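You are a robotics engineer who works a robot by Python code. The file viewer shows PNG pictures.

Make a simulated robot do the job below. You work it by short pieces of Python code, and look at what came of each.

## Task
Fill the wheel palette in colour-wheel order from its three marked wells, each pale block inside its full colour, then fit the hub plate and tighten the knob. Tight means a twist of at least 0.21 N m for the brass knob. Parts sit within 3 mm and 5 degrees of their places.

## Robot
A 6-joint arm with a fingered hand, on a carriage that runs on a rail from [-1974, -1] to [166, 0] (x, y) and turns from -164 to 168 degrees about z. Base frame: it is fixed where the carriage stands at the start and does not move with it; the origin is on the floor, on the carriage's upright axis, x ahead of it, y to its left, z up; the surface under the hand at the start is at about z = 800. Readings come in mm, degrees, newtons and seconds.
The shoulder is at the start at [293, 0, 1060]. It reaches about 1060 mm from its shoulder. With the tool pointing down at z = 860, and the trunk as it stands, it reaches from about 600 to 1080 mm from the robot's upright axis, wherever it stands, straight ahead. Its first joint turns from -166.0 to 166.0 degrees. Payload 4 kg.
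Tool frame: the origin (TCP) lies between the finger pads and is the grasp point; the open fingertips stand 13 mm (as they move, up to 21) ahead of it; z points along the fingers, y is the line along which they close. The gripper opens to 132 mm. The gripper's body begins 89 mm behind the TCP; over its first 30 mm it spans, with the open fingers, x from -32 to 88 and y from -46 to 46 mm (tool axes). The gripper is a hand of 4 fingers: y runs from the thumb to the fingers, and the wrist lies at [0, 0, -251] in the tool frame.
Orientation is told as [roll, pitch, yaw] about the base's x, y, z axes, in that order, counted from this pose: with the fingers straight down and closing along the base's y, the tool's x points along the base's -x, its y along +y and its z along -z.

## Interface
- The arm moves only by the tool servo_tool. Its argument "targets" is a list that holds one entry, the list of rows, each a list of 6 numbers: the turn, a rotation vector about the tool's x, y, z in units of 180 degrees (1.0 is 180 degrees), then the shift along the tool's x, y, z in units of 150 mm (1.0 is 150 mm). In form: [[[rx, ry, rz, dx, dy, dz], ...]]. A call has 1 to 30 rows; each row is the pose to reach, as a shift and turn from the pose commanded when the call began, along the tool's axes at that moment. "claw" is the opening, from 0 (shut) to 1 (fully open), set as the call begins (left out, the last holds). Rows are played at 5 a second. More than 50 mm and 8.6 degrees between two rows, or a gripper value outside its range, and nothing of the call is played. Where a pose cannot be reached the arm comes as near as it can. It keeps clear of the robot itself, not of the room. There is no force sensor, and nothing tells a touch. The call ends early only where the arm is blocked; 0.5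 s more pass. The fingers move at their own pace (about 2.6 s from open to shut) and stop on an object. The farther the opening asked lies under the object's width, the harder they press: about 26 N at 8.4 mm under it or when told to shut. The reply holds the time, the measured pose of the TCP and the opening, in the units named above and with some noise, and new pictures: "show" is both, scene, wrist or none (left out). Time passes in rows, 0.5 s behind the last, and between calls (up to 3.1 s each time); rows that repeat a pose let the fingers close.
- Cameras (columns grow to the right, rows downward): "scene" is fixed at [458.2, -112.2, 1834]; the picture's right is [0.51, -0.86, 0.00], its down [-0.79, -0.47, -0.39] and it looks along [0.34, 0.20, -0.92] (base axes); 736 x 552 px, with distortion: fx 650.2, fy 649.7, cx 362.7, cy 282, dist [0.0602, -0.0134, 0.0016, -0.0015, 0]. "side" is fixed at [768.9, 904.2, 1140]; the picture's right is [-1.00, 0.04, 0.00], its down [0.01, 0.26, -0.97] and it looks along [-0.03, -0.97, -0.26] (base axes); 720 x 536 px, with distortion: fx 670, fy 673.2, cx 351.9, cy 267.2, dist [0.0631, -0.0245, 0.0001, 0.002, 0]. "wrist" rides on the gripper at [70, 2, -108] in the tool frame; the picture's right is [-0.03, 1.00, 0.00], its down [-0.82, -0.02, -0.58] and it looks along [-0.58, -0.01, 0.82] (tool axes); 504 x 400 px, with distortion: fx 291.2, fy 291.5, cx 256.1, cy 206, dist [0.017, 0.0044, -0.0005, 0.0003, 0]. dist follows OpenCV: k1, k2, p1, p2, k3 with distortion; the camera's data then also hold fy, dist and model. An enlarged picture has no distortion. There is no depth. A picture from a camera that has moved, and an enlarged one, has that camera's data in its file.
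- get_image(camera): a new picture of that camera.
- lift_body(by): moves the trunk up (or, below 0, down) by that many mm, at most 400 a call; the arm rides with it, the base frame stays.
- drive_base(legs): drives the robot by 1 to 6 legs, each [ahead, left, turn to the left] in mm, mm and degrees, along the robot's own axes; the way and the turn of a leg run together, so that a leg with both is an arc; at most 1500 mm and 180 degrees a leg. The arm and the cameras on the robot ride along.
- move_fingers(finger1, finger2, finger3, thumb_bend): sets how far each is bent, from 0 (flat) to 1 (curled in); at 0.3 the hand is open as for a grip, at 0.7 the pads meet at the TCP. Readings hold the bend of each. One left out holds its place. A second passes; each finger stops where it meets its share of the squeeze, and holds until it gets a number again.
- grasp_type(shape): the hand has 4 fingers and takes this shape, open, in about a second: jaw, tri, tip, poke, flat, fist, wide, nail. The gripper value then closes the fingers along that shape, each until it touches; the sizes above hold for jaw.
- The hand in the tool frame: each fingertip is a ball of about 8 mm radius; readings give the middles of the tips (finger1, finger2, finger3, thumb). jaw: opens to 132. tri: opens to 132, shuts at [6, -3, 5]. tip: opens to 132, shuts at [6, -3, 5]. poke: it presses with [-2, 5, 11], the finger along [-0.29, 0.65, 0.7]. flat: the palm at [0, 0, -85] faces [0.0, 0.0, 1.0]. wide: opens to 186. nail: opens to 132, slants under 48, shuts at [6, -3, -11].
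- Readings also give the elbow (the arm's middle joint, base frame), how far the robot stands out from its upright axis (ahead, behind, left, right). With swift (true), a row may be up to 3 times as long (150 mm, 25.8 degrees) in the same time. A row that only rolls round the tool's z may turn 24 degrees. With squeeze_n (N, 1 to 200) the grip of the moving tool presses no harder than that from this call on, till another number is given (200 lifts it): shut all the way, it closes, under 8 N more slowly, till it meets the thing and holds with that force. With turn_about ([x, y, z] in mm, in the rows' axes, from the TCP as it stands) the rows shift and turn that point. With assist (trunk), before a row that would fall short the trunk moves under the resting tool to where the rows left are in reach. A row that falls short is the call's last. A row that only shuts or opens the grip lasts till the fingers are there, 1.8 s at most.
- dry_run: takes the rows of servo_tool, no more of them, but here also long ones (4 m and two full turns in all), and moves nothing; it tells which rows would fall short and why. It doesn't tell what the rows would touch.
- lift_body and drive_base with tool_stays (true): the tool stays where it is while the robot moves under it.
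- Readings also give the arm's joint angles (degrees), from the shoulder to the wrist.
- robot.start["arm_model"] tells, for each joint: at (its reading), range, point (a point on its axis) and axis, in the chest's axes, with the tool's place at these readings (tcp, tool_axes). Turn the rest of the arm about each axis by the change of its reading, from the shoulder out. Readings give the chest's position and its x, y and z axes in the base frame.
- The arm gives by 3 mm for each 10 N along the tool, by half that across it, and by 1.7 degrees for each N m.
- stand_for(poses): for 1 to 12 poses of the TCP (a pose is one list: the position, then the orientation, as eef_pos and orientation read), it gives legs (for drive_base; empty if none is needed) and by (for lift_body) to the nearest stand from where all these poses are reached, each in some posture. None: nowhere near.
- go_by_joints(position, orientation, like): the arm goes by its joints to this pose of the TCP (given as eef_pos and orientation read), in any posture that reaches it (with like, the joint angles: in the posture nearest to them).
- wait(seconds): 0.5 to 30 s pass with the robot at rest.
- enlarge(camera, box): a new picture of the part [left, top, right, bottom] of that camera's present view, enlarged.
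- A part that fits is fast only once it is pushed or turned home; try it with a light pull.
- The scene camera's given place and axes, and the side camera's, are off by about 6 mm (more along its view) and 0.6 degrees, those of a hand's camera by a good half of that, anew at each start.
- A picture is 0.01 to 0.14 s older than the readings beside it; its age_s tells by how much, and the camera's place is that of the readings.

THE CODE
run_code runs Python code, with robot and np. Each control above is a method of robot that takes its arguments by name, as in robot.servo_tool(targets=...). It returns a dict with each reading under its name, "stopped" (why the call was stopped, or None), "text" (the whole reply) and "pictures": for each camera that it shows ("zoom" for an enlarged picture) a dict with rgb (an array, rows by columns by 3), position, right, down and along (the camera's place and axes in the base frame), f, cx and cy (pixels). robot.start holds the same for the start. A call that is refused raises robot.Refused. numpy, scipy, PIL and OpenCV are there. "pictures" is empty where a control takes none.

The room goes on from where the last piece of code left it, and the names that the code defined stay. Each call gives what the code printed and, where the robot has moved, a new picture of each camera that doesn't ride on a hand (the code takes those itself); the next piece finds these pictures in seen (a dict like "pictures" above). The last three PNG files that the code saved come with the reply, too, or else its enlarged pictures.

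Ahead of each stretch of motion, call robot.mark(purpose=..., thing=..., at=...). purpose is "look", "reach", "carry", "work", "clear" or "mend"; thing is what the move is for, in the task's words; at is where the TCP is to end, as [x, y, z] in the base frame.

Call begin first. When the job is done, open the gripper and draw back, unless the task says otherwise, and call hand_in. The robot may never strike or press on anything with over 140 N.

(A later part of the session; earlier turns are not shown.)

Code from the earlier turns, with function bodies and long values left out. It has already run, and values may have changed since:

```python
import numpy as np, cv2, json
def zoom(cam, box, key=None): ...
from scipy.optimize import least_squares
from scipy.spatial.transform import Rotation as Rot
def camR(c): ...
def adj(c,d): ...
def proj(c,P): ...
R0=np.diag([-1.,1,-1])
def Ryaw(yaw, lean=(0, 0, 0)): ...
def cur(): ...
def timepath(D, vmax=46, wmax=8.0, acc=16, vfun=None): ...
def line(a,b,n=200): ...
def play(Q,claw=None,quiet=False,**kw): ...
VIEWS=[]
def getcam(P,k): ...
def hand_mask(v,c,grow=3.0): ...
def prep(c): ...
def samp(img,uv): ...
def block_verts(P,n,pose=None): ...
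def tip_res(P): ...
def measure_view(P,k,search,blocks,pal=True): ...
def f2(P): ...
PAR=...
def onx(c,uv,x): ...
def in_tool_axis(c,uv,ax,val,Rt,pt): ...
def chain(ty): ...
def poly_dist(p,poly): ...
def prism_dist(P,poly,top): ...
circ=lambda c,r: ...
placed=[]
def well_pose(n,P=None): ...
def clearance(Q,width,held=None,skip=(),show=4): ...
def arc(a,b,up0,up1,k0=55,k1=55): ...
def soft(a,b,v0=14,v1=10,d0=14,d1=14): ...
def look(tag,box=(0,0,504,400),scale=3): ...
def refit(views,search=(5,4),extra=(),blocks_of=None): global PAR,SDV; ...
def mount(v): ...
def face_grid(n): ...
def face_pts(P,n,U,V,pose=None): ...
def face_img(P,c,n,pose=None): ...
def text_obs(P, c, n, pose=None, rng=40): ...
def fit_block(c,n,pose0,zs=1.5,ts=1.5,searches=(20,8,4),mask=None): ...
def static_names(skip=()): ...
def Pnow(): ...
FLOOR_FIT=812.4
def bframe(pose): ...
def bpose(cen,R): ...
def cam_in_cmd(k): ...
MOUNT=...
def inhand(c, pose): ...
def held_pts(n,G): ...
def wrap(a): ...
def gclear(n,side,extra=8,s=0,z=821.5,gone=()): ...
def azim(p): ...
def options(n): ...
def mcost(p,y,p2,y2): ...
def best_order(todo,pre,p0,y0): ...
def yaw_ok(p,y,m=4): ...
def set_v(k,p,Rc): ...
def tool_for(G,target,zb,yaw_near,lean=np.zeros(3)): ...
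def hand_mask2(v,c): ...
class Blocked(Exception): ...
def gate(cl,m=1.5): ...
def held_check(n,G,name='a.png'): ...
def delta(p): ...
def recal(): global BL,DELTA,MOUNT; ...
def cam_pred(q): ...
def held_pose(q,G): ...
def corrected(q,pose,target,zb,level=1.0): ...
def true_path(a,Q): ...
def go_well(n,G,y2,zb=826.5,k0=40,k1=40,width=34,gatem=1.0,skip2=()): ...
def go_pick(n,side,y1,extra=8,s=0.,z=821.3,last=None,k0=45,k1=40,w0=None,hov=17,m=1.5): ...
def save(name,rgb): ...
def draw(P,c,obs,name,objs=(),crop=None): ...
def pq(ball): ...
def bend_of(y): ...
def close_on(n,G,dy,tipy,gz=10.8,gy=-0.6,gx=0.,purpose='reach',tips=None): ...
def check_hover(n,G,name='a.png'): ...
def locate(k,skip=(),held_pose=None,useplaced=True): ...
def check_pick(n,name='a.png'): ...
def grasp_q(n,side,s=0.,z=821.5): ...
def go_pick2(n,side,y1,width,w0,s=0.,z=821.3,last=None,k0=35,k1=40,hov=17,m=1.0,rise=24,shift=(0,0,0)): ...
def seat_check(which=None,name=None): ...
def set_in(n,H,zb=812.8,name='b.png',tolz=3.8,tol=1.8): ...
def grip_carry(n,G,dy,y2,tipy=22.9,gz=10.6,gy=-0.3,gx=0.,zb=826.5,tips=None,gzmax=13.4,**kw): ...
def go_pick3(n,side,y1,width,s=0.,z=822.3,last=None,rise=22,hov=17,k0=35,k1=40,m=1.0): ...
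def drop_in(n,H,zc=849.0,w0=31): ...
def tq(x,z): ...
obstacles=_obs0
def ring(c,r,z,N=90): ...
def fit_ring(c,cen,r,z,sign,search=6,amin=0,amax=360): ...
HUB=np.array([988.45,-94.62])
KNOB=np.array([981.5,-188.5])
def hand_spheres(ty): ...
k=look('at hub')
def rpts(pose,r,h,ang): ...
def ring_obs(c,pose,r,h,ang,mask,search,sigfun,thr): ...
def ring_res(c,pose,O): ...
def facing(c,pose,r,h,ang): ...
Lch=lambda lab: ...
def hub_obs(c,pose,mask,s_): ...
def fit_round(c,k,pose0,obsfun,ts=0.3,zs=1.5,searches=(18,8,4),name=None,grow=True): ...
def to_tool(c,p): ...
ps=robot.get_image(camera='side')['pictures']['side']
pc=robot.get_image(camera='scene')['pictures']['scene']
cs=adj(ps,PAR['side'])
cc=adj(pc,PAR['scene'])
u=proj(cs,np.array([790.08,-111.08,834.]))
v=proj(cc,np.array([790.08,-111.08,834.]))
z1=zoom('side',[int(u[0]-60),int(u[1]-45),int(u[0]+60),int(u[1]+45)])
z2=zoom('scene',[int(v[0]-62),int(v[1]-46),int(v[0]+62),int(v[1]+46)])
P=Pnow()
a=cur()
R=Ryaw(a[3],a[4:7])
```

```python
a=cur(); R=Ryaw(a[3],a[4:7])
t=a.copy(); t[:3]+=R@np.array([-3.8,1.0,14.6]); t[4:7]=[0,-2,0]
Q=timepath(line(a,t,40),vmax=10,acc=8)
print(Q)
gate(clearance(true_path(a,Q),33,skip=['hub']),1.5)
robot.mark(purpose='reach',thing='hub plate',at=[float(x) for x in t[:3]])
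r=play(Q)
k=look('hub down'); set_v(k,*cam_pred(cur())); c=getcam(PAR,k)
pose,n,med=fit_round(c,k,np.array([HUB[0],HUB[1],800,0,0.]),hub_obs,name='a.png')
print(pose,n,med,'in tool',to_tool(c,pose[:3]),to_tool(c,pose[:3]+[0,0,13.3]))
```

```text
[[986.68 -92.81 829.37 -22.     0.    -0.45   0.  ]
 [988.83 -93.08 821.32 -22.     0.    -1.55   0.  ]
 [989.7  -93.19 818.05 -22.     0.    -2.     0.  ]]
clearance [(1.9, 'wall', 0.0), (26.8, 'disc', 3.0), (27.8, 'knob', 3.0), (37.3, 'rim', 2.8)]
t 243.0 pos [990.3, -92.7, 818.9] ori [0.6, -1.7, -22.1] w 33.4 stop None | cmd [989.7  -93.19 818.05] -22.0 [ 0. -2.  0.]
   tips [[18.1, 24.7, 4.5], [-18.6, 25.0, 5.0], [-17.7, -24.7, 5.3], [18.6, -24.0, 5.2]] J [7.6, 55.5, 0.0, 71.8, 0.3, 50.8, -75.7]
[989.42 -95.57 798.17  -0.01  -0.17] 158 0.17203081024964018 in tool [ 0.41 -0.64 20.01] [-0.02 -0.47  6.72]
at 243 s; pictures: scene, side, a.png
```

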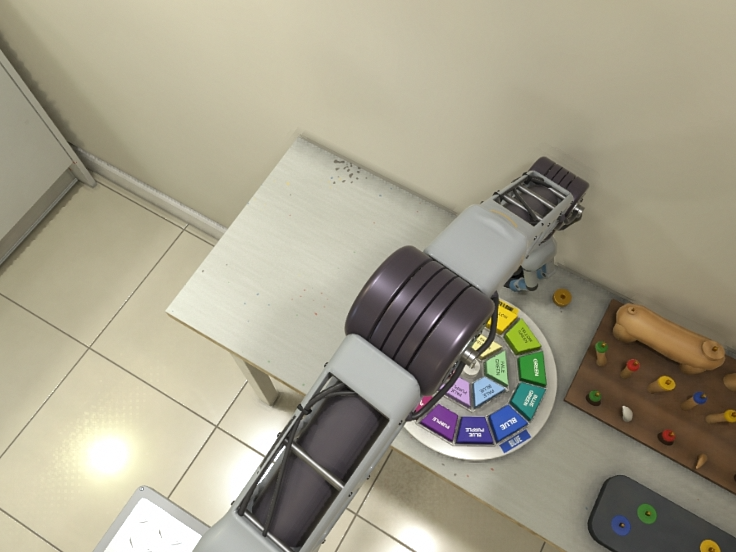

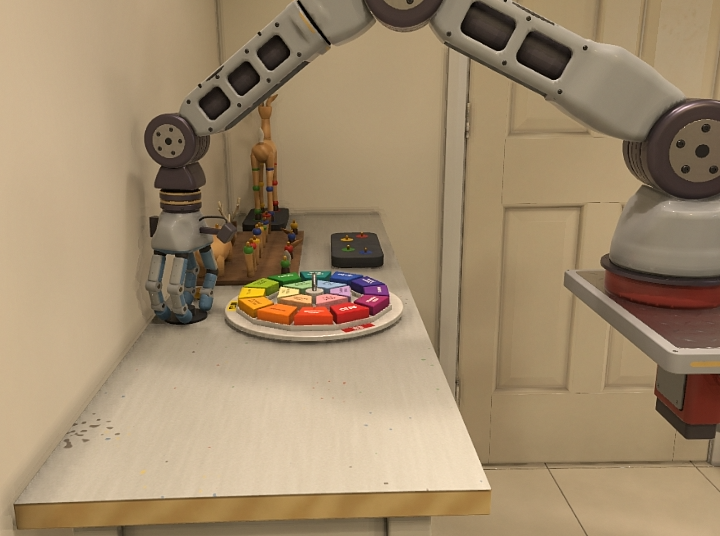

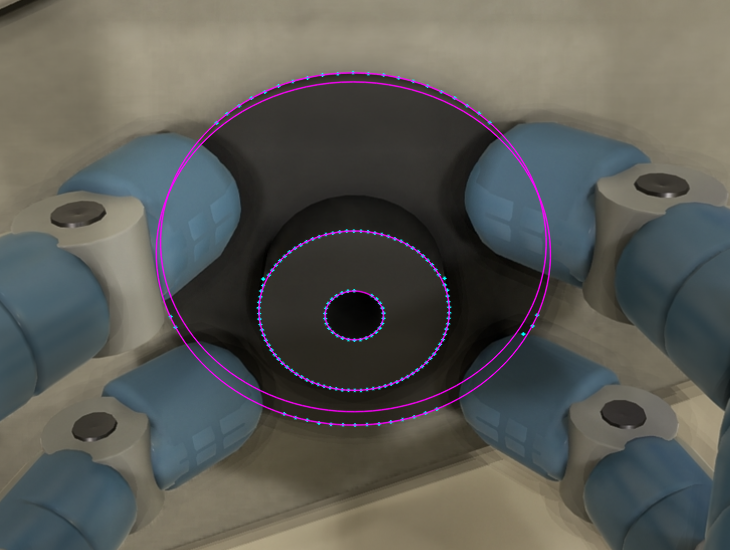

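```python
t=cur(); t[2]-=1.6
r=play([t,t,t,t],claw=0,squeeze_n=16)
print(r['bend'])
k=look('hub gripped'); set_v(k,*cam_pred(cur())); c=getcam(PAR,k)
pose,n,med=fit_round(c,k,np.array([HUB[0]+0.8,HUB[1]-0.8,798.5,0,0.]),hub_obs,name='a.png',ts=1.0)
print(pose,n,med,'in tool',to_tool(c,pose[:3]),to_tool(c,pose[:3]+[0,0,13.3]))
```

```text
t 244.3 pos [990.3, -93.1, 818.9] ori [0.6, -1.6, -22.1] w 8.4 stop None | cmd [989.7  -93.19 816.45] -22.0 [ 0. -2.  0.]
   tips [[18.1, 16.7, 5.4], [-18.1, 10.8, 5.9], [-18.0, -10.3, 4.4], [18.8, -11.1, 5.1]] J [7.6, 55.7, 0.0, 71.6, 0.3, 51.0, -75.8]
[0.65, 0.68, 0.68, 0.68]
[989.37 -95.3  796.65  -0.1   -0.35] 71 0.29160459630075125 in tool [ 0.56 -0.4  19.92] [ 0.13 -0.23  6.63]
at 244 s; pictures: scene, side, a.png
```

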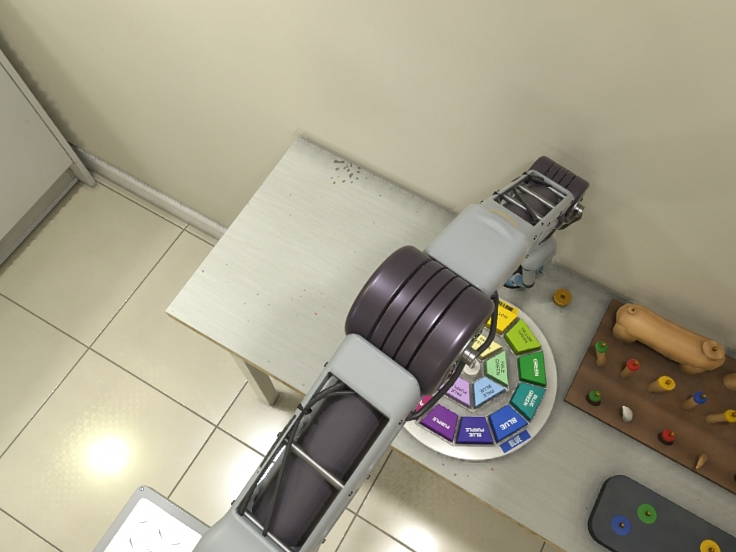

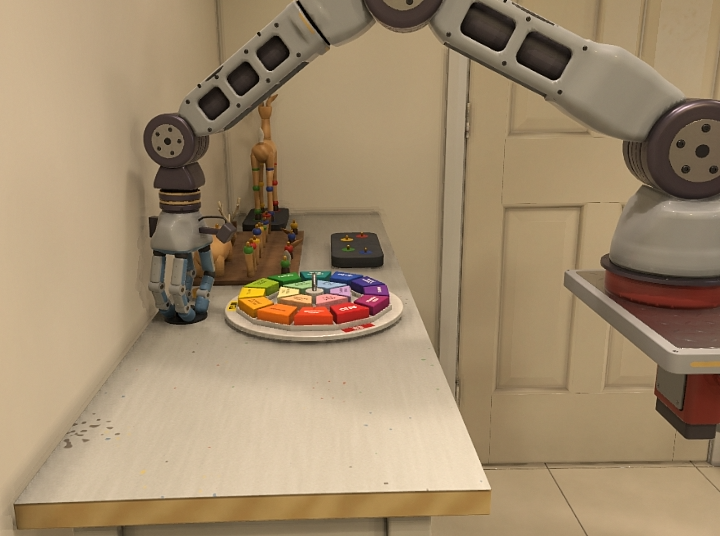

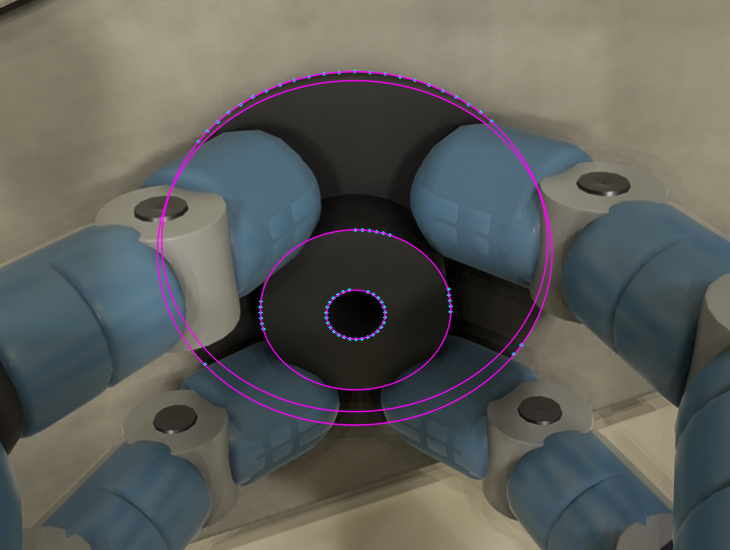

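```python
r2=robot.get_image(camera='wrist'); print(r2['text'])
z=zoom('wrist',[190,110,330,220]); im=np.clip(255*(z['rgb']/255.)**0.6,0,255).astype(np.uint8); save('a.png',im)
u=proj(cs,np.array([988.45,-94.6,812.])); z=zoom('side',[int(u[0]-40),int(u[1]-35),int(u[0]+40),int(u[1]+25)]); save('b.png',np.clip(255*(z['rgb']/255.)**0.6,0,255).astype(np.uint8))
```

```text
taken
at 244 s; pictures: a.png, b.png
```

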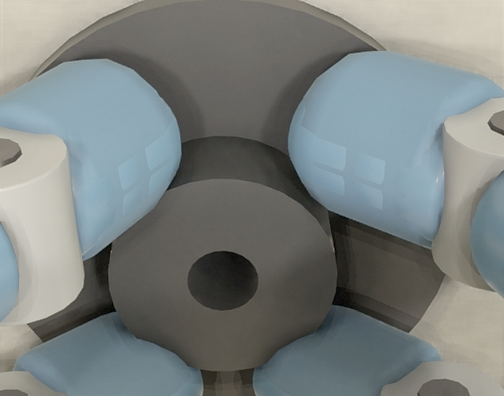

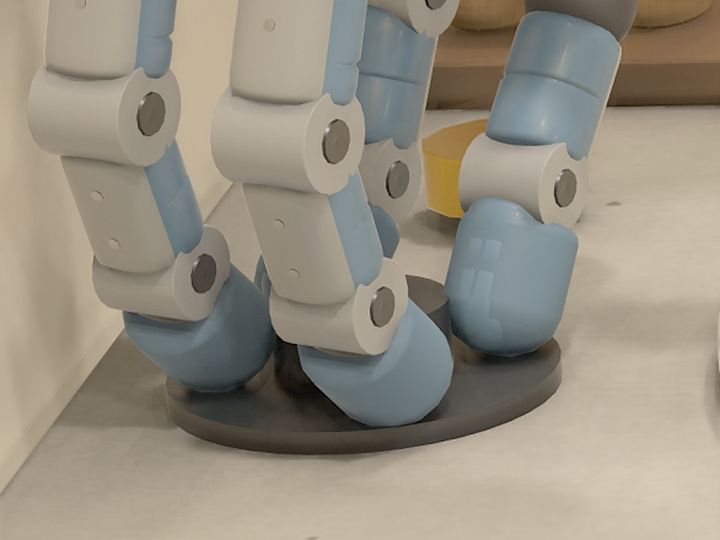

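```python
POST=np.array([790.08,-111.08])
pb=np.array([0.56,-0.4,19.92])
a=cur(); R=Ryaw(a[3],a[4:7])
def cmd_for(pt,off,yaw,lean):
    R=Ryaw(yaw,lean); p=np.asarray(pt,float)-R@off; return np.r_[p-delta(p),yaw,lean]
t=cmd_for([*POST,868],pb,-22,[0,-2,0]); print(t,delta(t))
A=a.copy(); A[2]+=10
u=np.linspace(0,1,240)[:,None]; A1=A.copy(); A1[2]+=85; B1=t.copy(); B1[:3]+=[50,4,22]
D=np.r_[line(a,A,30)[:-1],(1-u)**3*A+3*(1-u)**2*u*A1+3*(1-u)*u*u*B1+u**3*t]
Q=timepath(D,vmax=36,acc=10,vfun=soft(a,t,8,10,8,10)); print(np.round(Q[:,:3],1))
ang=np.radians(np.arange(0,360,10)); plate=np.concatenate([np.c_[r_*np.cos(ang),r_*np.sin(ang),0*ang] for r_ in (33,24,15,6)])+pb
Qt=true_path(a,Q)
print(clearance(Qt[2:],10,held=plate,skip=['hub']))
gate(clearance(Qt[1:],10,held=plate,skip=['hub']),1.5)
robot.mark(purpose='carry',thing='hub plate',at=[float(x) for x in t[:3]])
r=play(Q)
k=look('hub hover'); set_v(k,*cam_pred(cur())); c=getcam(PAR,k)
p0=cur()[:3]+delta(cur())+R@pb
pose,n,med=fit_round(c,k,np.r_[p0,0,0.],hub_obs,name='a.png',ts=1.5)
print(pose,n,med,'in tool',to_tool(c,pose[:3]),to_tool(c,pose[:3]+[0,0,13.3]))
save('b.png',VIEWS[k]['M']['rgb'])
u=proj(cs,np.array([*POST,860.])); zs_=zoom('side',[int(u[0]-60),int(u[1]-45),int(u[0]+60),int(u[1]+45)]); save('c.png',zs_['rgb'])
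```

```text
[ 789.76 -109.52  887.29  -22.      0.     -2.      0.  ] [ 0.3  -1.4   0.64]
[[ 989.7  -93.2  820.8]
 [ 989.6  -93.2  829.6]
 [ 986.7  -93.4  845.9]
 [ 973.7  -94.5  867.6]
 [ 946.6  -96.7  886. ]
 [ 914.3  -99.4  895.9]
 [ 880.7 -102.1  899.9]
 [ 847.3 -104.9  899.5]
 [ 820.9 -107.   896.1]
 [ 803.6 -108.4  892.2]
 [ 793.9 -109.2  889. ]
 [ 789.8 -109.5  887.3]]
[(2.1, 'wall', 0.0), (6.1, 'post', 10.0), (30.2, 'yellow', 2.8), (30.7, 'disc', 0.5)]
clearance [(2.1, 'wall', 0.0), (6.1, 'post', 11.0), (29.9, 'disc', 0.0), (30.2, 'yellow', 3.8)]
t 247.1 pos [791.2, -110.0, 885.6] ori [0.6, -1.8, -22.1] w 1.6 stop None | cmd [ 789.76 -109.52  887.29] -22.0 [ 0. -2.  0.]
   tips [[18.5, 8.1, 3.0], [-17.8, 5.4, 3.6], [-18.4, -5.6, 4.6], [18.8, -4.6, 4.3]] J [12.6, 28.9, 0.0, 113.6, 0.7, 35.6, -81.1]
[ 789.78 -110.75  869.54    0.16    1.07] 25 0.20773842025666694 in tool [ 0.91 -0.18 18.37] [ 0.48 -0.01  5.07]
at 247 s; pictures: scene, side, a.png, b.png, c.png
```

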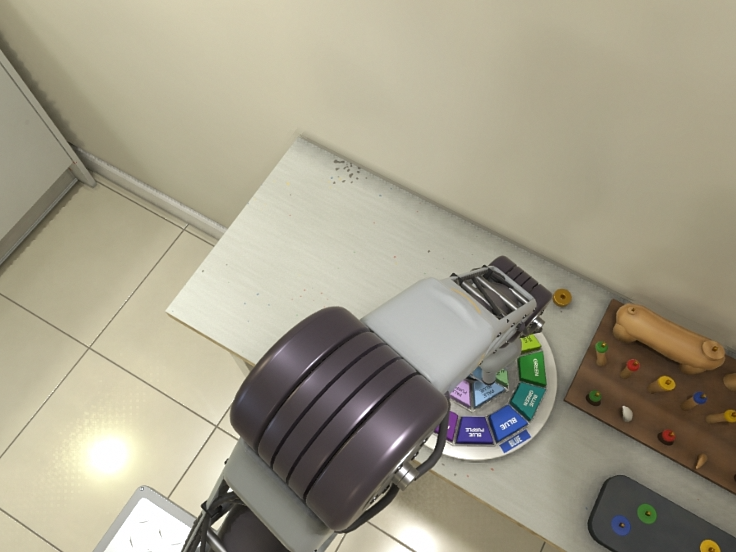

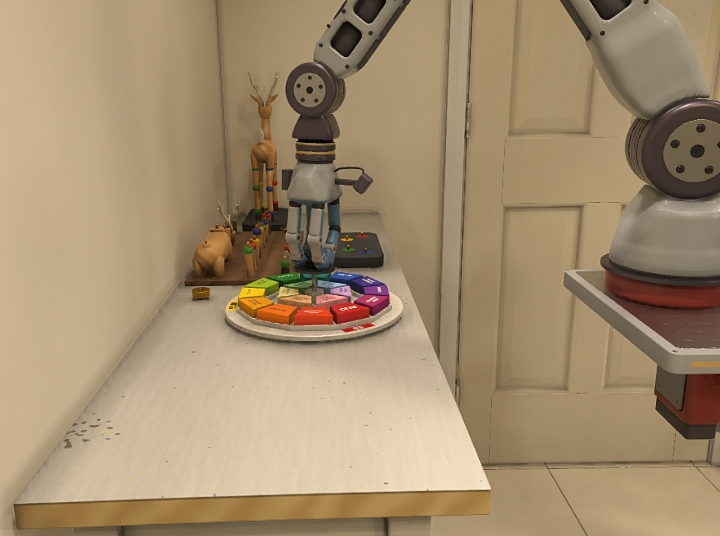

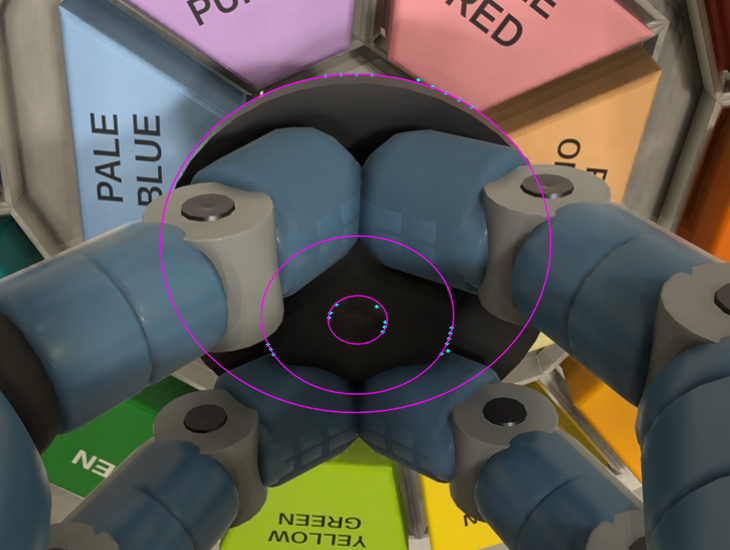

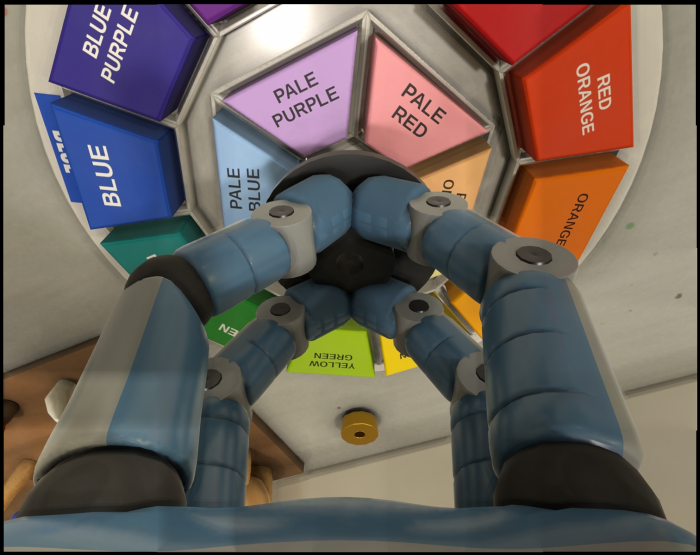

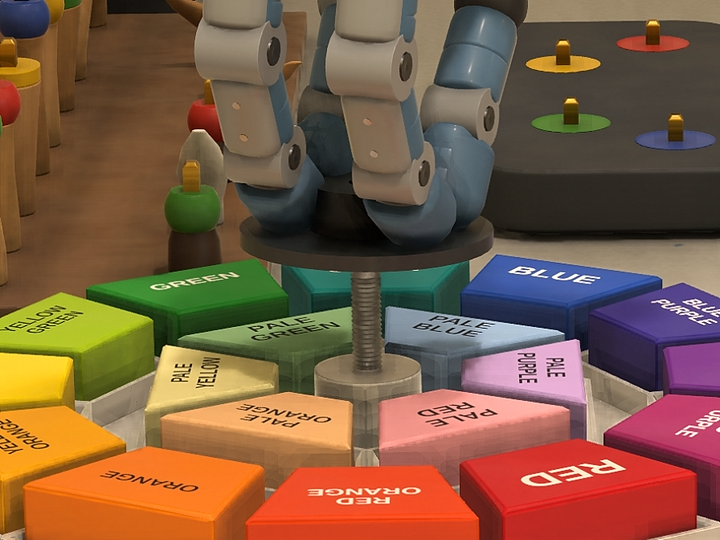

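```python
M=VIEWS[k]['M']; im=np.clip(255*(M['rgb'][380:720,560:980]/255.*2.5)**0.7,0,255).astype(np.uint8); save('a.png',cv2.resize(im,None,fx=1.8,fy=1.8,interpolation=cv2.INTER_CUBIC))
def locate2(k,pts_tool):
    v=VIEWS[k]; M=v['M']; prep(M); set_v(k,*cam_pred(v['cmd'])); c=getcam(PAR,k); q=v['cmd']
    W=q[:3]+delta(q)+pts_tool@Ryaw(q[3],q[4:7]).T
    m=np.zeros_like(M['bad']); cv2.fillConvexPoly(m,cv2.convexHull(proj(c,W).astype(np.int32)),1); m=cv2.dilate(m,np.ones((21,21),np.uint8))
    b0=M['bad']; M['bad']=b0|m
    try: return locate(k)
    finally: M['bad']=b0
c,info=locate2(k,np.r_[plate,plate-[0,0,4]]); print(info['fix'],info['n'],info['med'],info['tx'],info['sd'],np.round(info['txres'],1))
print('post in tool',to_tool(c,[*POST,862]))
```

```text
[-0.43  0.74 -0.44  0.05  0.07  0.03] 70 1.778679691532953 13 [0.45 0.45 0.24 0.12 0.14 0.07] [ 0.  -0.5  0.  -0.5 -0.  -1.3 -0.  -1.3  0.6 -0.2 -0.2 -0.4 -0.  -0.4 -0.6 -0.6 -0.5 -0.7 -0.5 -0.3 -0.7 -0.1 -1.3  0.4 -1.2  0.2]
post in tool [-0.14 -1.07 25.38]
at 247 s; pictures: a.png
```

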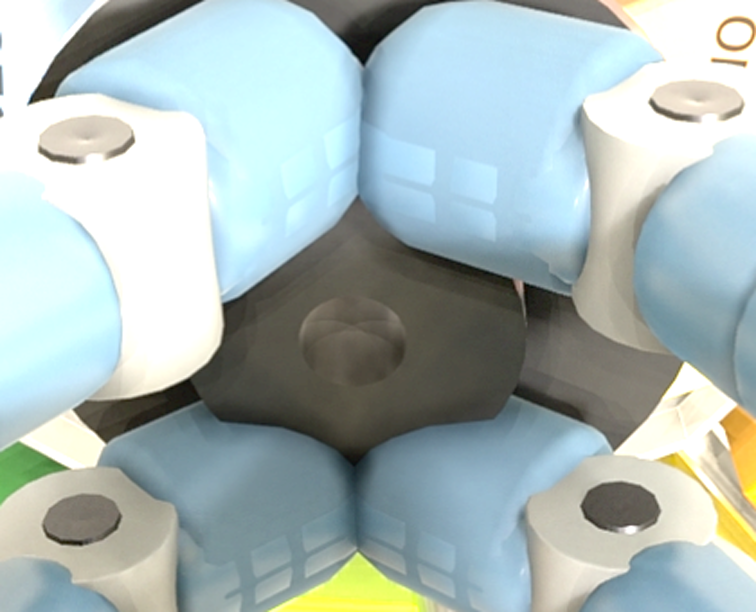

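```python
def hub_obs2(c,pose,mask,s_):
    A=np.arange(0,360,3.); f=facing(c,pose,32.9,2,A)
    sg=lambda lab:lab[...,0]+0.7*np.hypot(lab[...,1],lab[...,2])
    blue=((c['lab'][...,2]<-4)|(c['lab'][...,0]>200)).astype(np.uint8)
    fm=hand_vis(c)
    return np.concatenate([ring_obs(c,pose,32.9,4,A[f<-0.05],fm,s_,sg,3),ring_obs(c,pose,32.9,0,A[f>0.05],fm,s_,sg,3),
        ring_obs(c,pose,4.58,16,A[::3],c['bad'],min(s_,6),Lch,-0.6)])
def hand_vis(c): return c['bad']|hand_mask0
Rt=camR(c).T@MOUNT[1]; pt=c['position']-Rt@MOUNT[0]
hand_mask0=hand_mask(dict(r=dict(eef_pos=pt,orientation=Rot.from_matrix(Rt@R0).as_euler('xyz',degrees=True),fingertips=VIEWS[k]['r']['fingertips'])),c,0.0) if False else np.zeros_like(c['bad'])
p0=pt+Rt@np.array([0.6,-0.3,18.3])
pose,n,med=fit_round(c,k,np.r_[p0,0,0.],hub_obs2,name='a.png',ts=1.0,searches=(5,3,3))
print(pose,n,med,'rel post',pose[:2]-POST)
# side view
cz=prep(adj(zs_,PAR['side'])); im=zs_['rgb'].copy(); A=np.arange(0,360,3.)
for ps_,r_,h_ in ((pose,32.9,0),(pose,32.9,4),(np.r_[POST,834,0,0],14,0),(np.r_[POST,834,0,0],4,0),(np.r_[POST,834,0,0],4,15)):
    cv2.polylines(im,[(proj(cz,rpts(ps_,r_,h_,A))*16).astype(np.int32)],True,(255,0,255),1,cv2.LINE_AA,4)
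save('b.png',cv2.resize(im[170:410,210:530],None,fx=2.4,fy=2.4,interpolation=cv2.INTER_CUBIC))
save('c.png',cv2.resize(np.clip(255*(zs_['rgb'][170:410,210:530]/255.)**0.6,0,255).astype(np.uint8),None,fx=2.4,fy=2.4,interpolation=cv2.INTER_CUBIC))
```

```text
numpy/_core/fromnumeric.py:3860: RuntimeWarning: Mean of empty slice.
  return _methods._mean(a, axis=axis, dtype=dtype,
numpy/_core/_methods.py:144: RuntimeWarning: invalid value encountered in scalar divide
  ret = ret.dtype.type(ret / rcount)
[ 789.45 -110.09  869.06    0.      0.  ] 0 nan rel post [-0.63  0.99]
at 247 s; pictures: a.png, b.png, c.png
```

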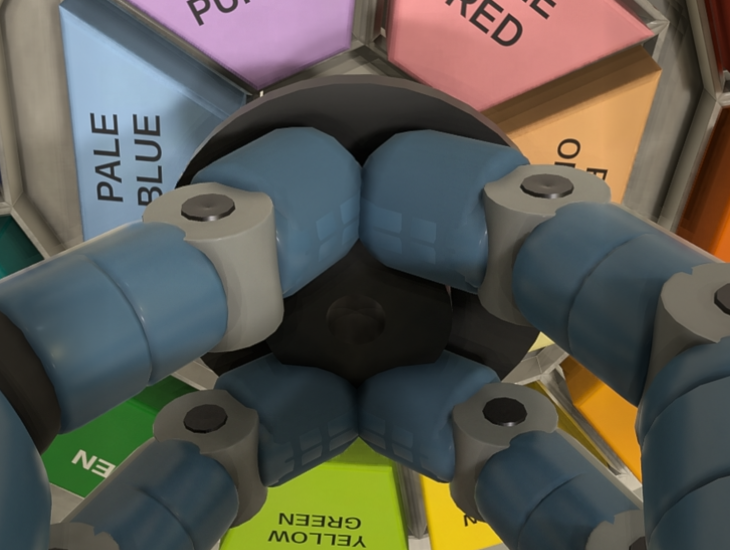

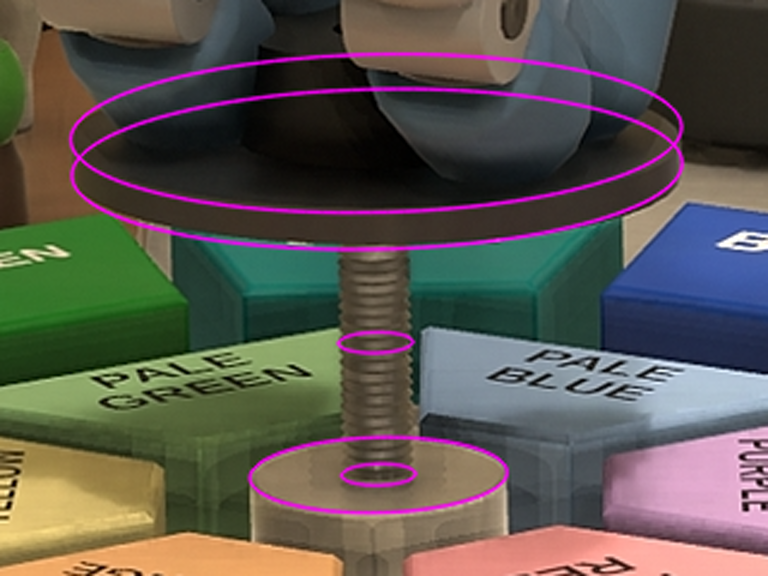

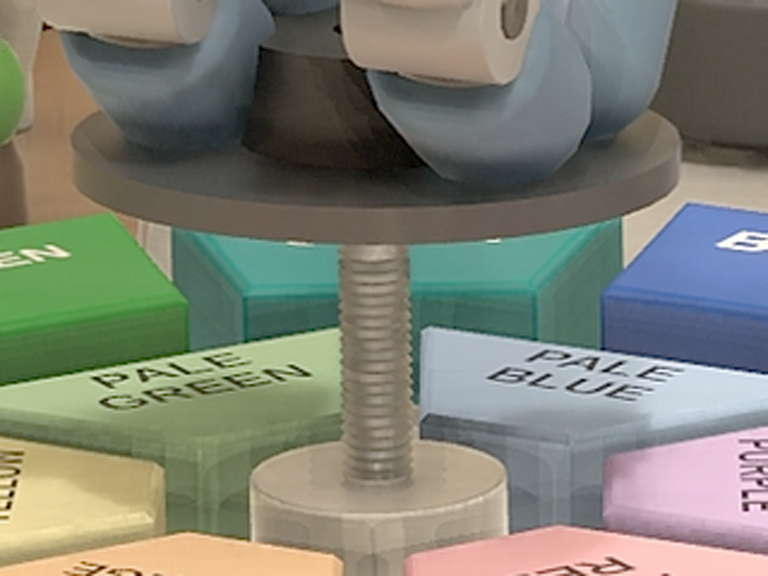

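```python
pb=np.array([0.6,-0.3,18.3])
a=cur(); b=a.copy(); b[:2]+=[0.55,-1.0]; b[2]-=3
t=b.copy(); t[2]=a[2]-13
Q=np.array([b,b+(t-b)*0.3,b+(t-b)*0.65,t])
robot.mark(purpose='carry',thing='hub plate',at=[float(t[0]),float(t[1]),852.])
r=play(Q)
k=look('hub on tip'); c,info=locate2(k,np.r_[plate,plate-[0,0,4]]); print(info['fix'],info['tx'])
print('post axis in tool at plate bottom',to_tool(c,[*POST,856]))
save('a.png',VIEWS[k]['M']['rgb'][250:800,400:1130])
u=proj(cs,np.array([*POST,852.])); zs_=zoom('side',[int(u[0]-40),int(u[1]-30),int(u[0]+40),int(u[1]+30)]); save('c.png',zs_['rgb'])
```

```text
t 248.3 pos [790.6, -109.3, 874.0] ori [0.7, -1.8, -22.1] w 1.6 stop None | cmd [ 790.31 -110.52  874.29] -22.0 [ 0. -2.  0.]
   tips [[18.5, 8.1, 3.0], [-17.8, 5.4, 3.6], [-18.4, -5.6, 4.6], [18.8, -4.6, 4.3]] J [12.6, 30.3, 0.0, 113.8, 0.8, 34.1, -81.2]
[-0.29  1.08  0.09  0.07  0.25  0.02] 12
post axis in tool at plate bottom [ 0.15 -0.52 18.67]
at 248 s; pictures: scene, side, a.png, c.png
```

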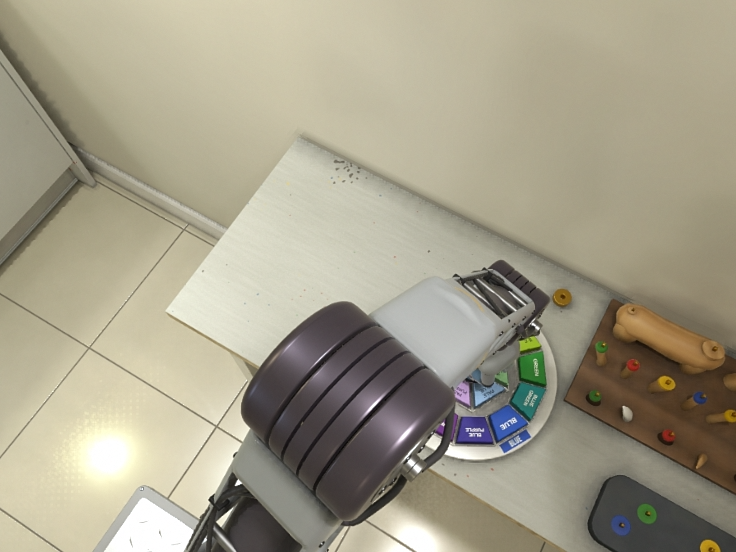

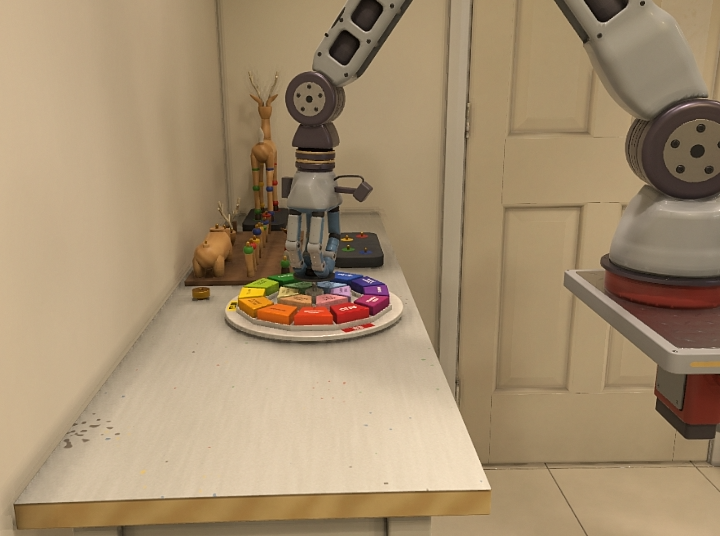

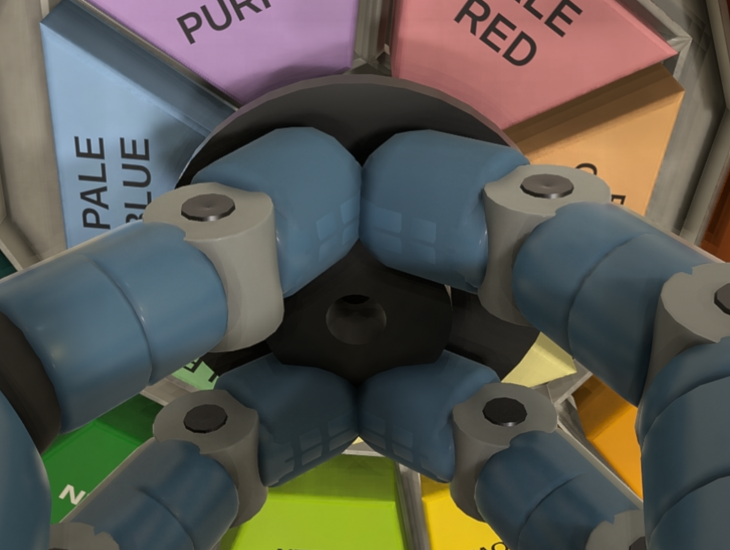

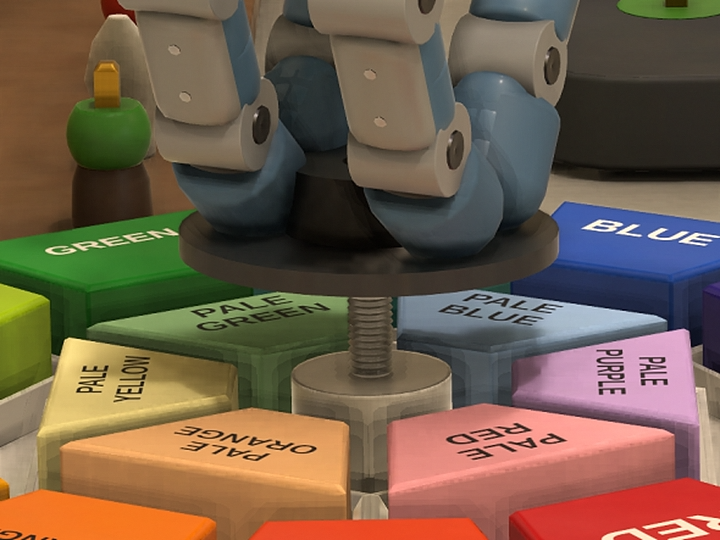

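```python
a=cur(); t=a.copy(); t[2]=a[2]-21.7; t[1]-=0.15; t[0]+=0.2
Q=timepath(line(a,t,40),vmax=7,acc=5); print(Q[:,2])
r=play(Q)
k=look('hub seated'); c,info=locate2(k,np.r_[plate,plate-[0,0,4]]); print(info['fix'],info['tx'])
print('pedestal top in tool',to_tool(c,[*POST,834]))
save('a.png',VIEWS[k]['M']['rgb'][250:800,400:1130])
u=proj(cs,np.array([*POST,845.])); zs_=zoom('side',[int(u[0]-40),int(u[1]-30),int(u[0]+40),int(u[1]+30)]); save('c.png',zs_['rgb'])
for yw in (-22,-10,0,10,20,30,40): print(yw,clearance([np.r_[KNOB[:2],817.3,yw,0,0,0]],30,skip=['hub','knob'],show=3))
```

```text
[872.25 866.59 860.29 854.62 852.59]
t 249.8 pos [791.1, -109.5, 851.2] ori [0.7, -1.8, -22.1] w 1.6 stop None | cmd [ 790.51 -110.67  852.59] -22.0 [ 0. -2.  0.]
   tips [[18.5, 8.1, 3.0], [-17.8, 5.4, 3.6], [-18.4, -5.6, 4.6], [18.8, -4.6, 4.3]] J [12.7, 32.5, 0.0, 114.1, 0.8, 31.5, -81.3]
[-0.5   1.01 -0.17  0.03  0.11  0.  ] 14
pedestal top in tool [ 0.56 -0.33 18.9 ]
-22 [(5.9, 'wall', 0.0), (33.1, 'toy', 0.0), (45.9, 'disc', 0.0)]
-10 [(5.2, 'wall', 0.0), (34.0, 'toy', 0.0), (40.4, 'disc', 0.0)]
0 [(6.5, 'wall', 0.0), (35.2, 'disc', 0.0), (36.4, 'toy', 0.0)]
10 [(5.2, 'wall', 0.0), (30.1, 'disc', 0.0), (34.0, 'toy', 0.0)]
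20 [(5.6, 'wall', 0.0), (26.7, 'disc', 0.0), (33.1, 'toy', 0.0)]
30 [(7.6, 'wall', 0.0), (24.8, 'disc', 0.0), (33.3, 'yellow green', 0.0)]
40 [(3.8, 'wall', 0.0), (24.1, 'disc', 0.0), (29.1, 'toy', 0.0)]
at 250 s; pictures: scene, side, a.png, c.png
```

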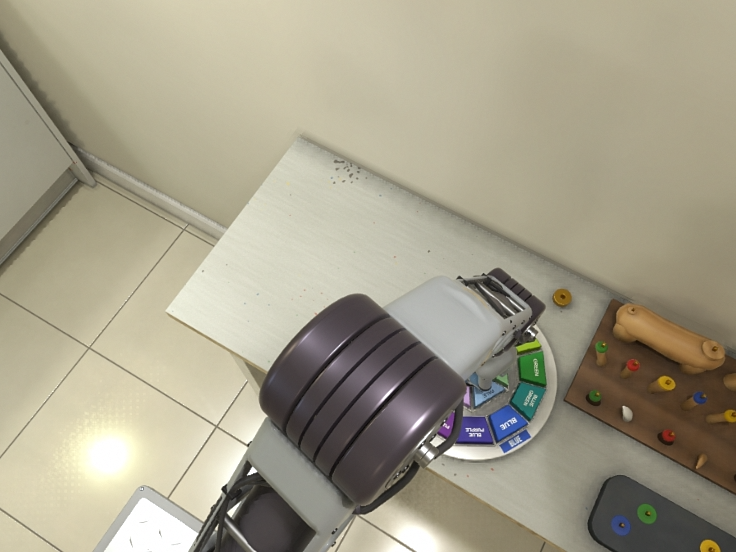

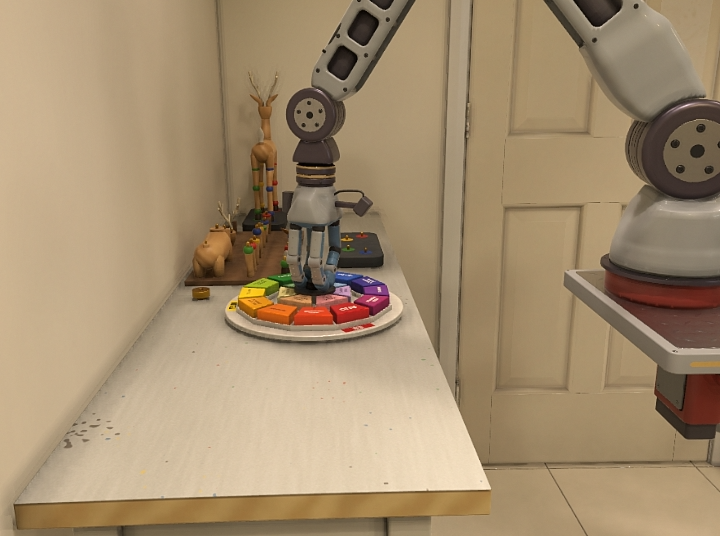

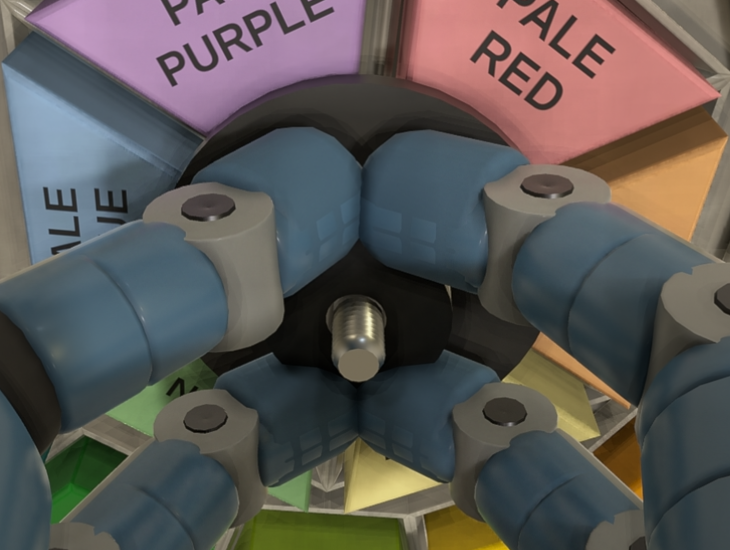

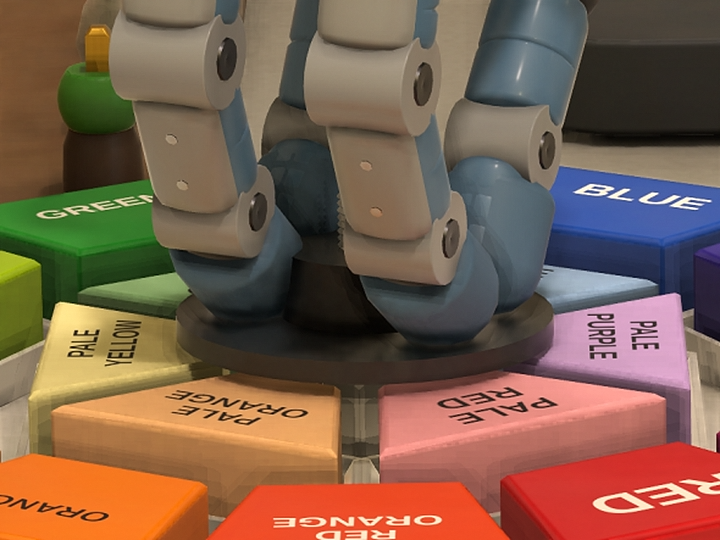

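```python
_obst0=obstacles
def obstacles(skip=()):
    O=_obst0(list(skip)+['hub'])
    if 'plate' not in skip: O['plate']=(circ(PAR['pal'],33),838); O['boss']=(circ(PAR['pal'],15),850)
    return O
a=cur(); t=cmd_for([*KNOB[:2],836],np.array([0,-0.3,0]),25,[0,0,0]); print(t)
A=a.copy(); A[2]+=22
u=np.linspace(0,1,240)[:,None]; A1=A.copy(); A1[2]+=32; B1=t.copy(); B1[:3]+=[-8,3,62]
D=np.r_[line(a,A,30)[:-1],(1-u)**3*A+3*(1-u)**2*u*A1+3*(1-u)*u*u*B1+u**3*t]
Q=timepath(D,vmax=42,acc=14,vfun=soft(a,t,12,12,8,10)); print(np.round(Q[:,:4],1))
gate(clearance(true_path(a,Q)[1:],30),1.5)
robot.mark(purpose='clear',thing='hub plate',at=[float(x) for x in A[:3]])
r=play([a],claw=30/132)
assert r['width']>26
robot.mark(purpose='reach',thing='brass knob',at=[float(t[0]),float(t[1]),817.])
r=play(Q)
k=look('knob hover'); set_v(k,*cam_pred(cur())); c=getcam(PAR,k)
save('a.png',VIEWS[k]['M']['rgb'][250:800,400:1130])
u=proj(cs,np.array([*POST,845.])); zs_=zoom('side',[int(u[0]-40),int(u[1]-30),int(u[0]+40),int(u[1]+30)]); save('c.png',zs_['rgb'])
```

```text
[ 981.95 -186.5   835.73   25.      0.      0.      0.  ]
[[ 790.5 -110.7  858.6  -22. ]
 [ 790.5 -110.7  874.3  -22. ]
 [ 808.3 -117.7  888.4  -17.5]
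 [ 836.7 -129.   892.4  -10.2]
 [ 866.2 -140.7  892.1   -2.8]
 [ 895.9 -152.5  888.5    4.7]
 [ 925.9 -164.4  881.4   12.1]
 [ 954.9 -175.9  869.1   19.1]
 [ 973.9 -183.4  853.7   23.5]
 [ 980.6 -186.   841.6   24.9]
 [ 981.9 -186.5  835.7   25. ]]
clearance [(5.6, 'boss', 0.0), (6.5, 'wall', 10.0), (7.4, 'plate', 0.0), (11.5, 'pale blue', 0.0)]
t 251.1 pos [789.8, -110.4, 851.7] ori [0.7, -1.7, -22.1] w 29.7 stop None | cmd [ 790.51 -110.67  852.59] -22.0 [ 0. -2.  0.]
   tips [[17.7, 17.1, 3.0], [-17.8, 15.7, 3.5], [-17.9, -16.8, 3.2], [19.4, -23.2, 4.9]] J [12.7, 32.5, 0.0, 114.2, 0.7, 31.6, -81.2]
t 254.0 pos [983.8, -185.3, 836.9] ori [-0.1, 0.0, 25.1] w 30.6 stop None | cmd [ 981.95 -186.5   835.73] 25.0 [0. 0. 0.]
   tips [[17.3, 22.8, 4.6], [-18.7, 22.6, 5.4], [-18.0, -22.8, 5.0], [18.3, -22.8, 4.8]] J [15.1, 56.8, 0.0, 66.3, 0.0, 56.8, -130.1]
at 254 s; pictures: scene, side, a.png, c.png
```

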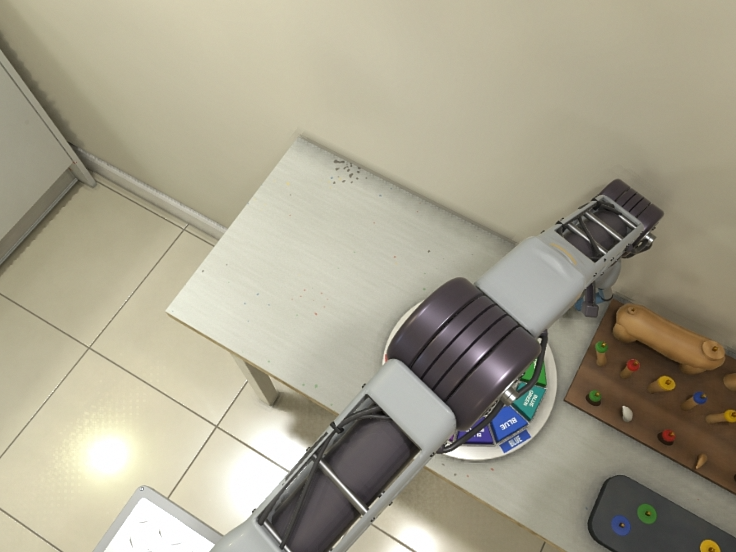

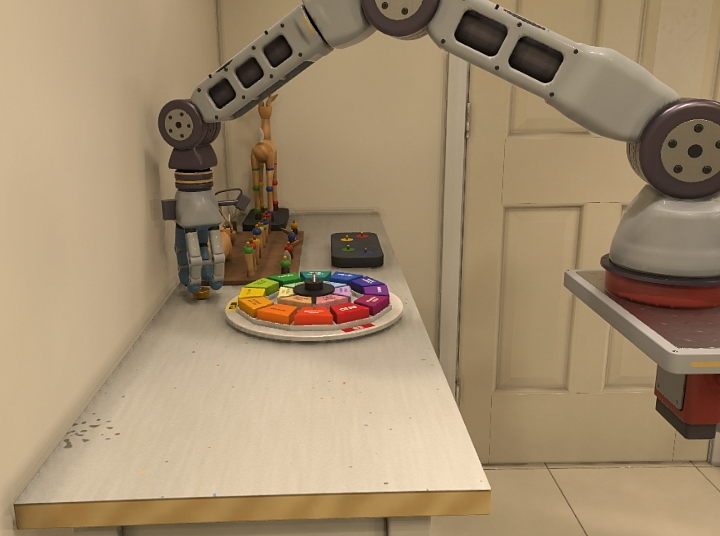

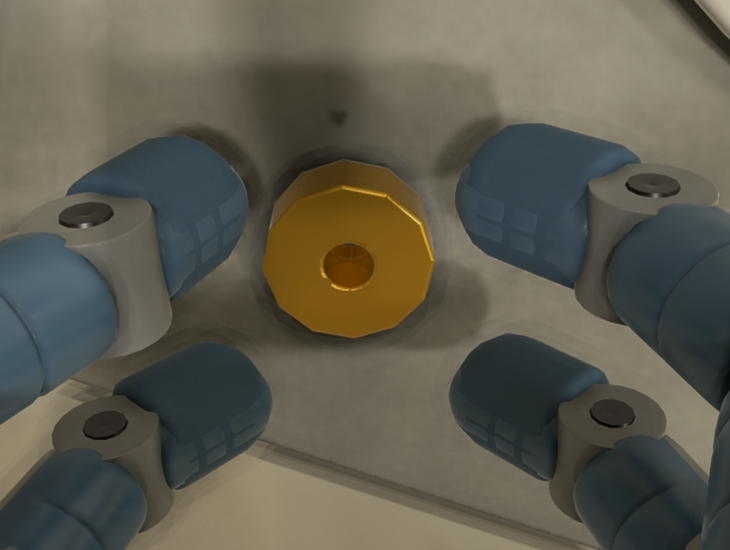

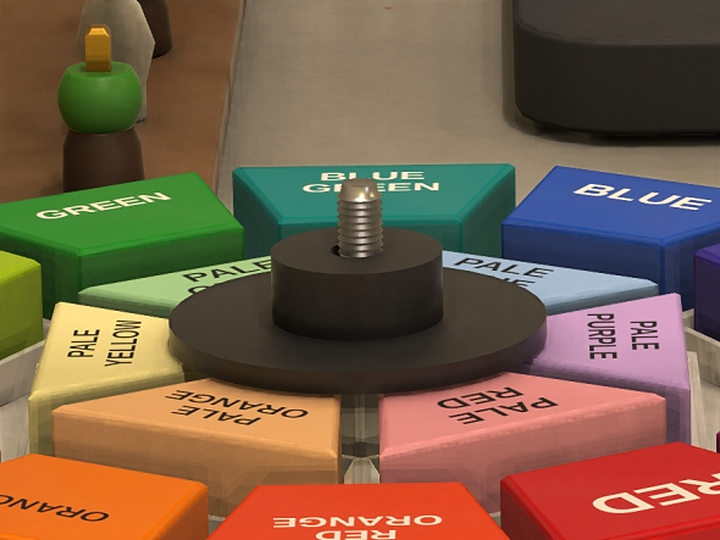

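```python
def kpts(pose,h,idx,fr,R_=15.):
    # point on side idx of the 12-gon at fraction fr
    a0=np.radians(pose[5]+30*np.asarray(idx)); a1=a0+np.radians(30); fr=np.asarray(fr)
    L=np.c_[R_*((1-fr)*np.cos(a0)+fr*np.cos(a1)),R_*((1-fr)*np.sin(a0)+fr*np.sin(a1)),np.broadcast_to(h,a0.shape)]
    return pose[:3]+L@Rot.from_rotvec(np.radians([pose[3],pose[4],0])).as_matrix().T
KB=4.7
def knob_obs(c,pose,mask,s_):
    idx=np.repeat(np.arange(12),6); fr=np.tile(np.linspace(0.15,0.85,6),12); out=[]
    f=facing(c,pose,14.5,10,pose[5]+30*idx+15)
    for h,sel in ((16,f<0.03),(KB,f>0.08)):
        i_,f_=idx[sel],fr[sel]
        if not len(i_): continue
        p=proj(c,kpts(pose,h,i_,f_)); t=proj(c,kpts(pose,h,i_,f_+0.05))-p; t/=np.linalg.norm(t,axis=1)[:,None]
        nr=np.c_[-t[:,1],t[:,0]]; nr*=np.sign(((proj(c,kpts(pose,h,i_,f_,16.))-p)*nr).sum(1))[:,None]
        s=np.arange(-s_-3,s_+3.01,0.5); G=p[:,None]+s[None,:,None]*nr[:,None]
        lab=samp(c['lab'],G); v=-lab[...,2]; g=v[:,4:]-v[:,:-4]; sc=s[2:-2]; mk=samp(mask,G).max(1)
        for i in range(len(p)):
            j=3+np.argmax((g[i]*np.exp(-0.5*(sc/(1.2*s_))**2))[3:-3])
            if mk[i] or g[i,j]<5 or j<=3 or j>=len(sc)-4: continue
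            if lab[i,min(j+10,len(s)-1),2]<-2 and BLUEOUT: continue   # a finger lies outside
            w_=np.clip(g[i,j-3:j+4]-0.3*g[i,j],0,None); out.append((h,i_[i],f_[i],*(p[i]+nr[i]*(w_@sc[j-3:j+4])/w_.sum()),*nr[i]))
    return np.array(out).reshape(-1,7)
BLUEOUT=True
def knob_res(c,pose,O): return ((proj(c,kpts(pose,O[:,0],O[:,1],O[:,2]))-O[:,3:5])*O[:,5:7]).sum(1)
def fit_knob(c,pose0,ts=0.3,zs=1.5,searches=(20,8,5),name=None,hole=True,crop=(slice(250,800),slice(400,1130))):
    prep(c); pose=np.array(pose0,float); pose0=pose.copy()
    for s_ in searches:
        O=knob_obs(c,pose,c['bad'],s_)
        H=ring_obs(c,pose,4.3,16,np.arange(0,360,10.),c['bad'],6,Lch,1.5) if hole and s_<10 else np.zeros((0,7))
        s=least_squares(lambda x:np.r_[knob_res(c,x,O),ring_res(c,x,H)/2.5,(x[:2]-pose0[:2])/8,(x[2]-pose0[2])/zs,(x[3:5]-pose0[3:5])/ts,(x[5]-pose0[5])/20],pose,loss='cauchy'); pose=s.x
    if name:
        im=c['rgb'].copy()
        for o in np.r_[O,H]: cv2.circle(im,(int(o[3]*16),int(o[4]*16)),20,(0,255,255),-1,cv2.LINE_AA,4)
        for h in (16,KB): cv2.polylines(im,[(proj(c,kpts(pose,h,np.arange(12),np.zeros(12)))*16).astype(np.int32)],True,(255,0,255),1,cv2.LINE_AA,4)
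        cv2.polylines(im,[(proj(c,rpts(pose,4.3,16,np.arange(0,360,5.)))*16).astype(np.int32)],True,(255,0,255),1,cv2.LINE_AA,4)
        save(name,im[crop])
    return pose,len(O),float(np.median(np.abs(knob_res(c,pose,O)))) if len(O) else -1
c,info=locate(k); print(info['fix'],info['n'],info['tx'])
pose,n,med=fit_knob(c,[*KNOB[:2],800,0,0,-2.5],name='a.png')
print(pose,n,med,'in tool',to_tool(c,pose[:3]))
```

```text
[-0.53  0.98  0.34  0.03  0.02  0.02] 12 0
[ 982.19 -188.33  798.81    0.03    0.     -3.47] 66 0.28644442618614563 in tool [-0.78 -1.68 37.51]
at 254 s; pictures: a.png
```

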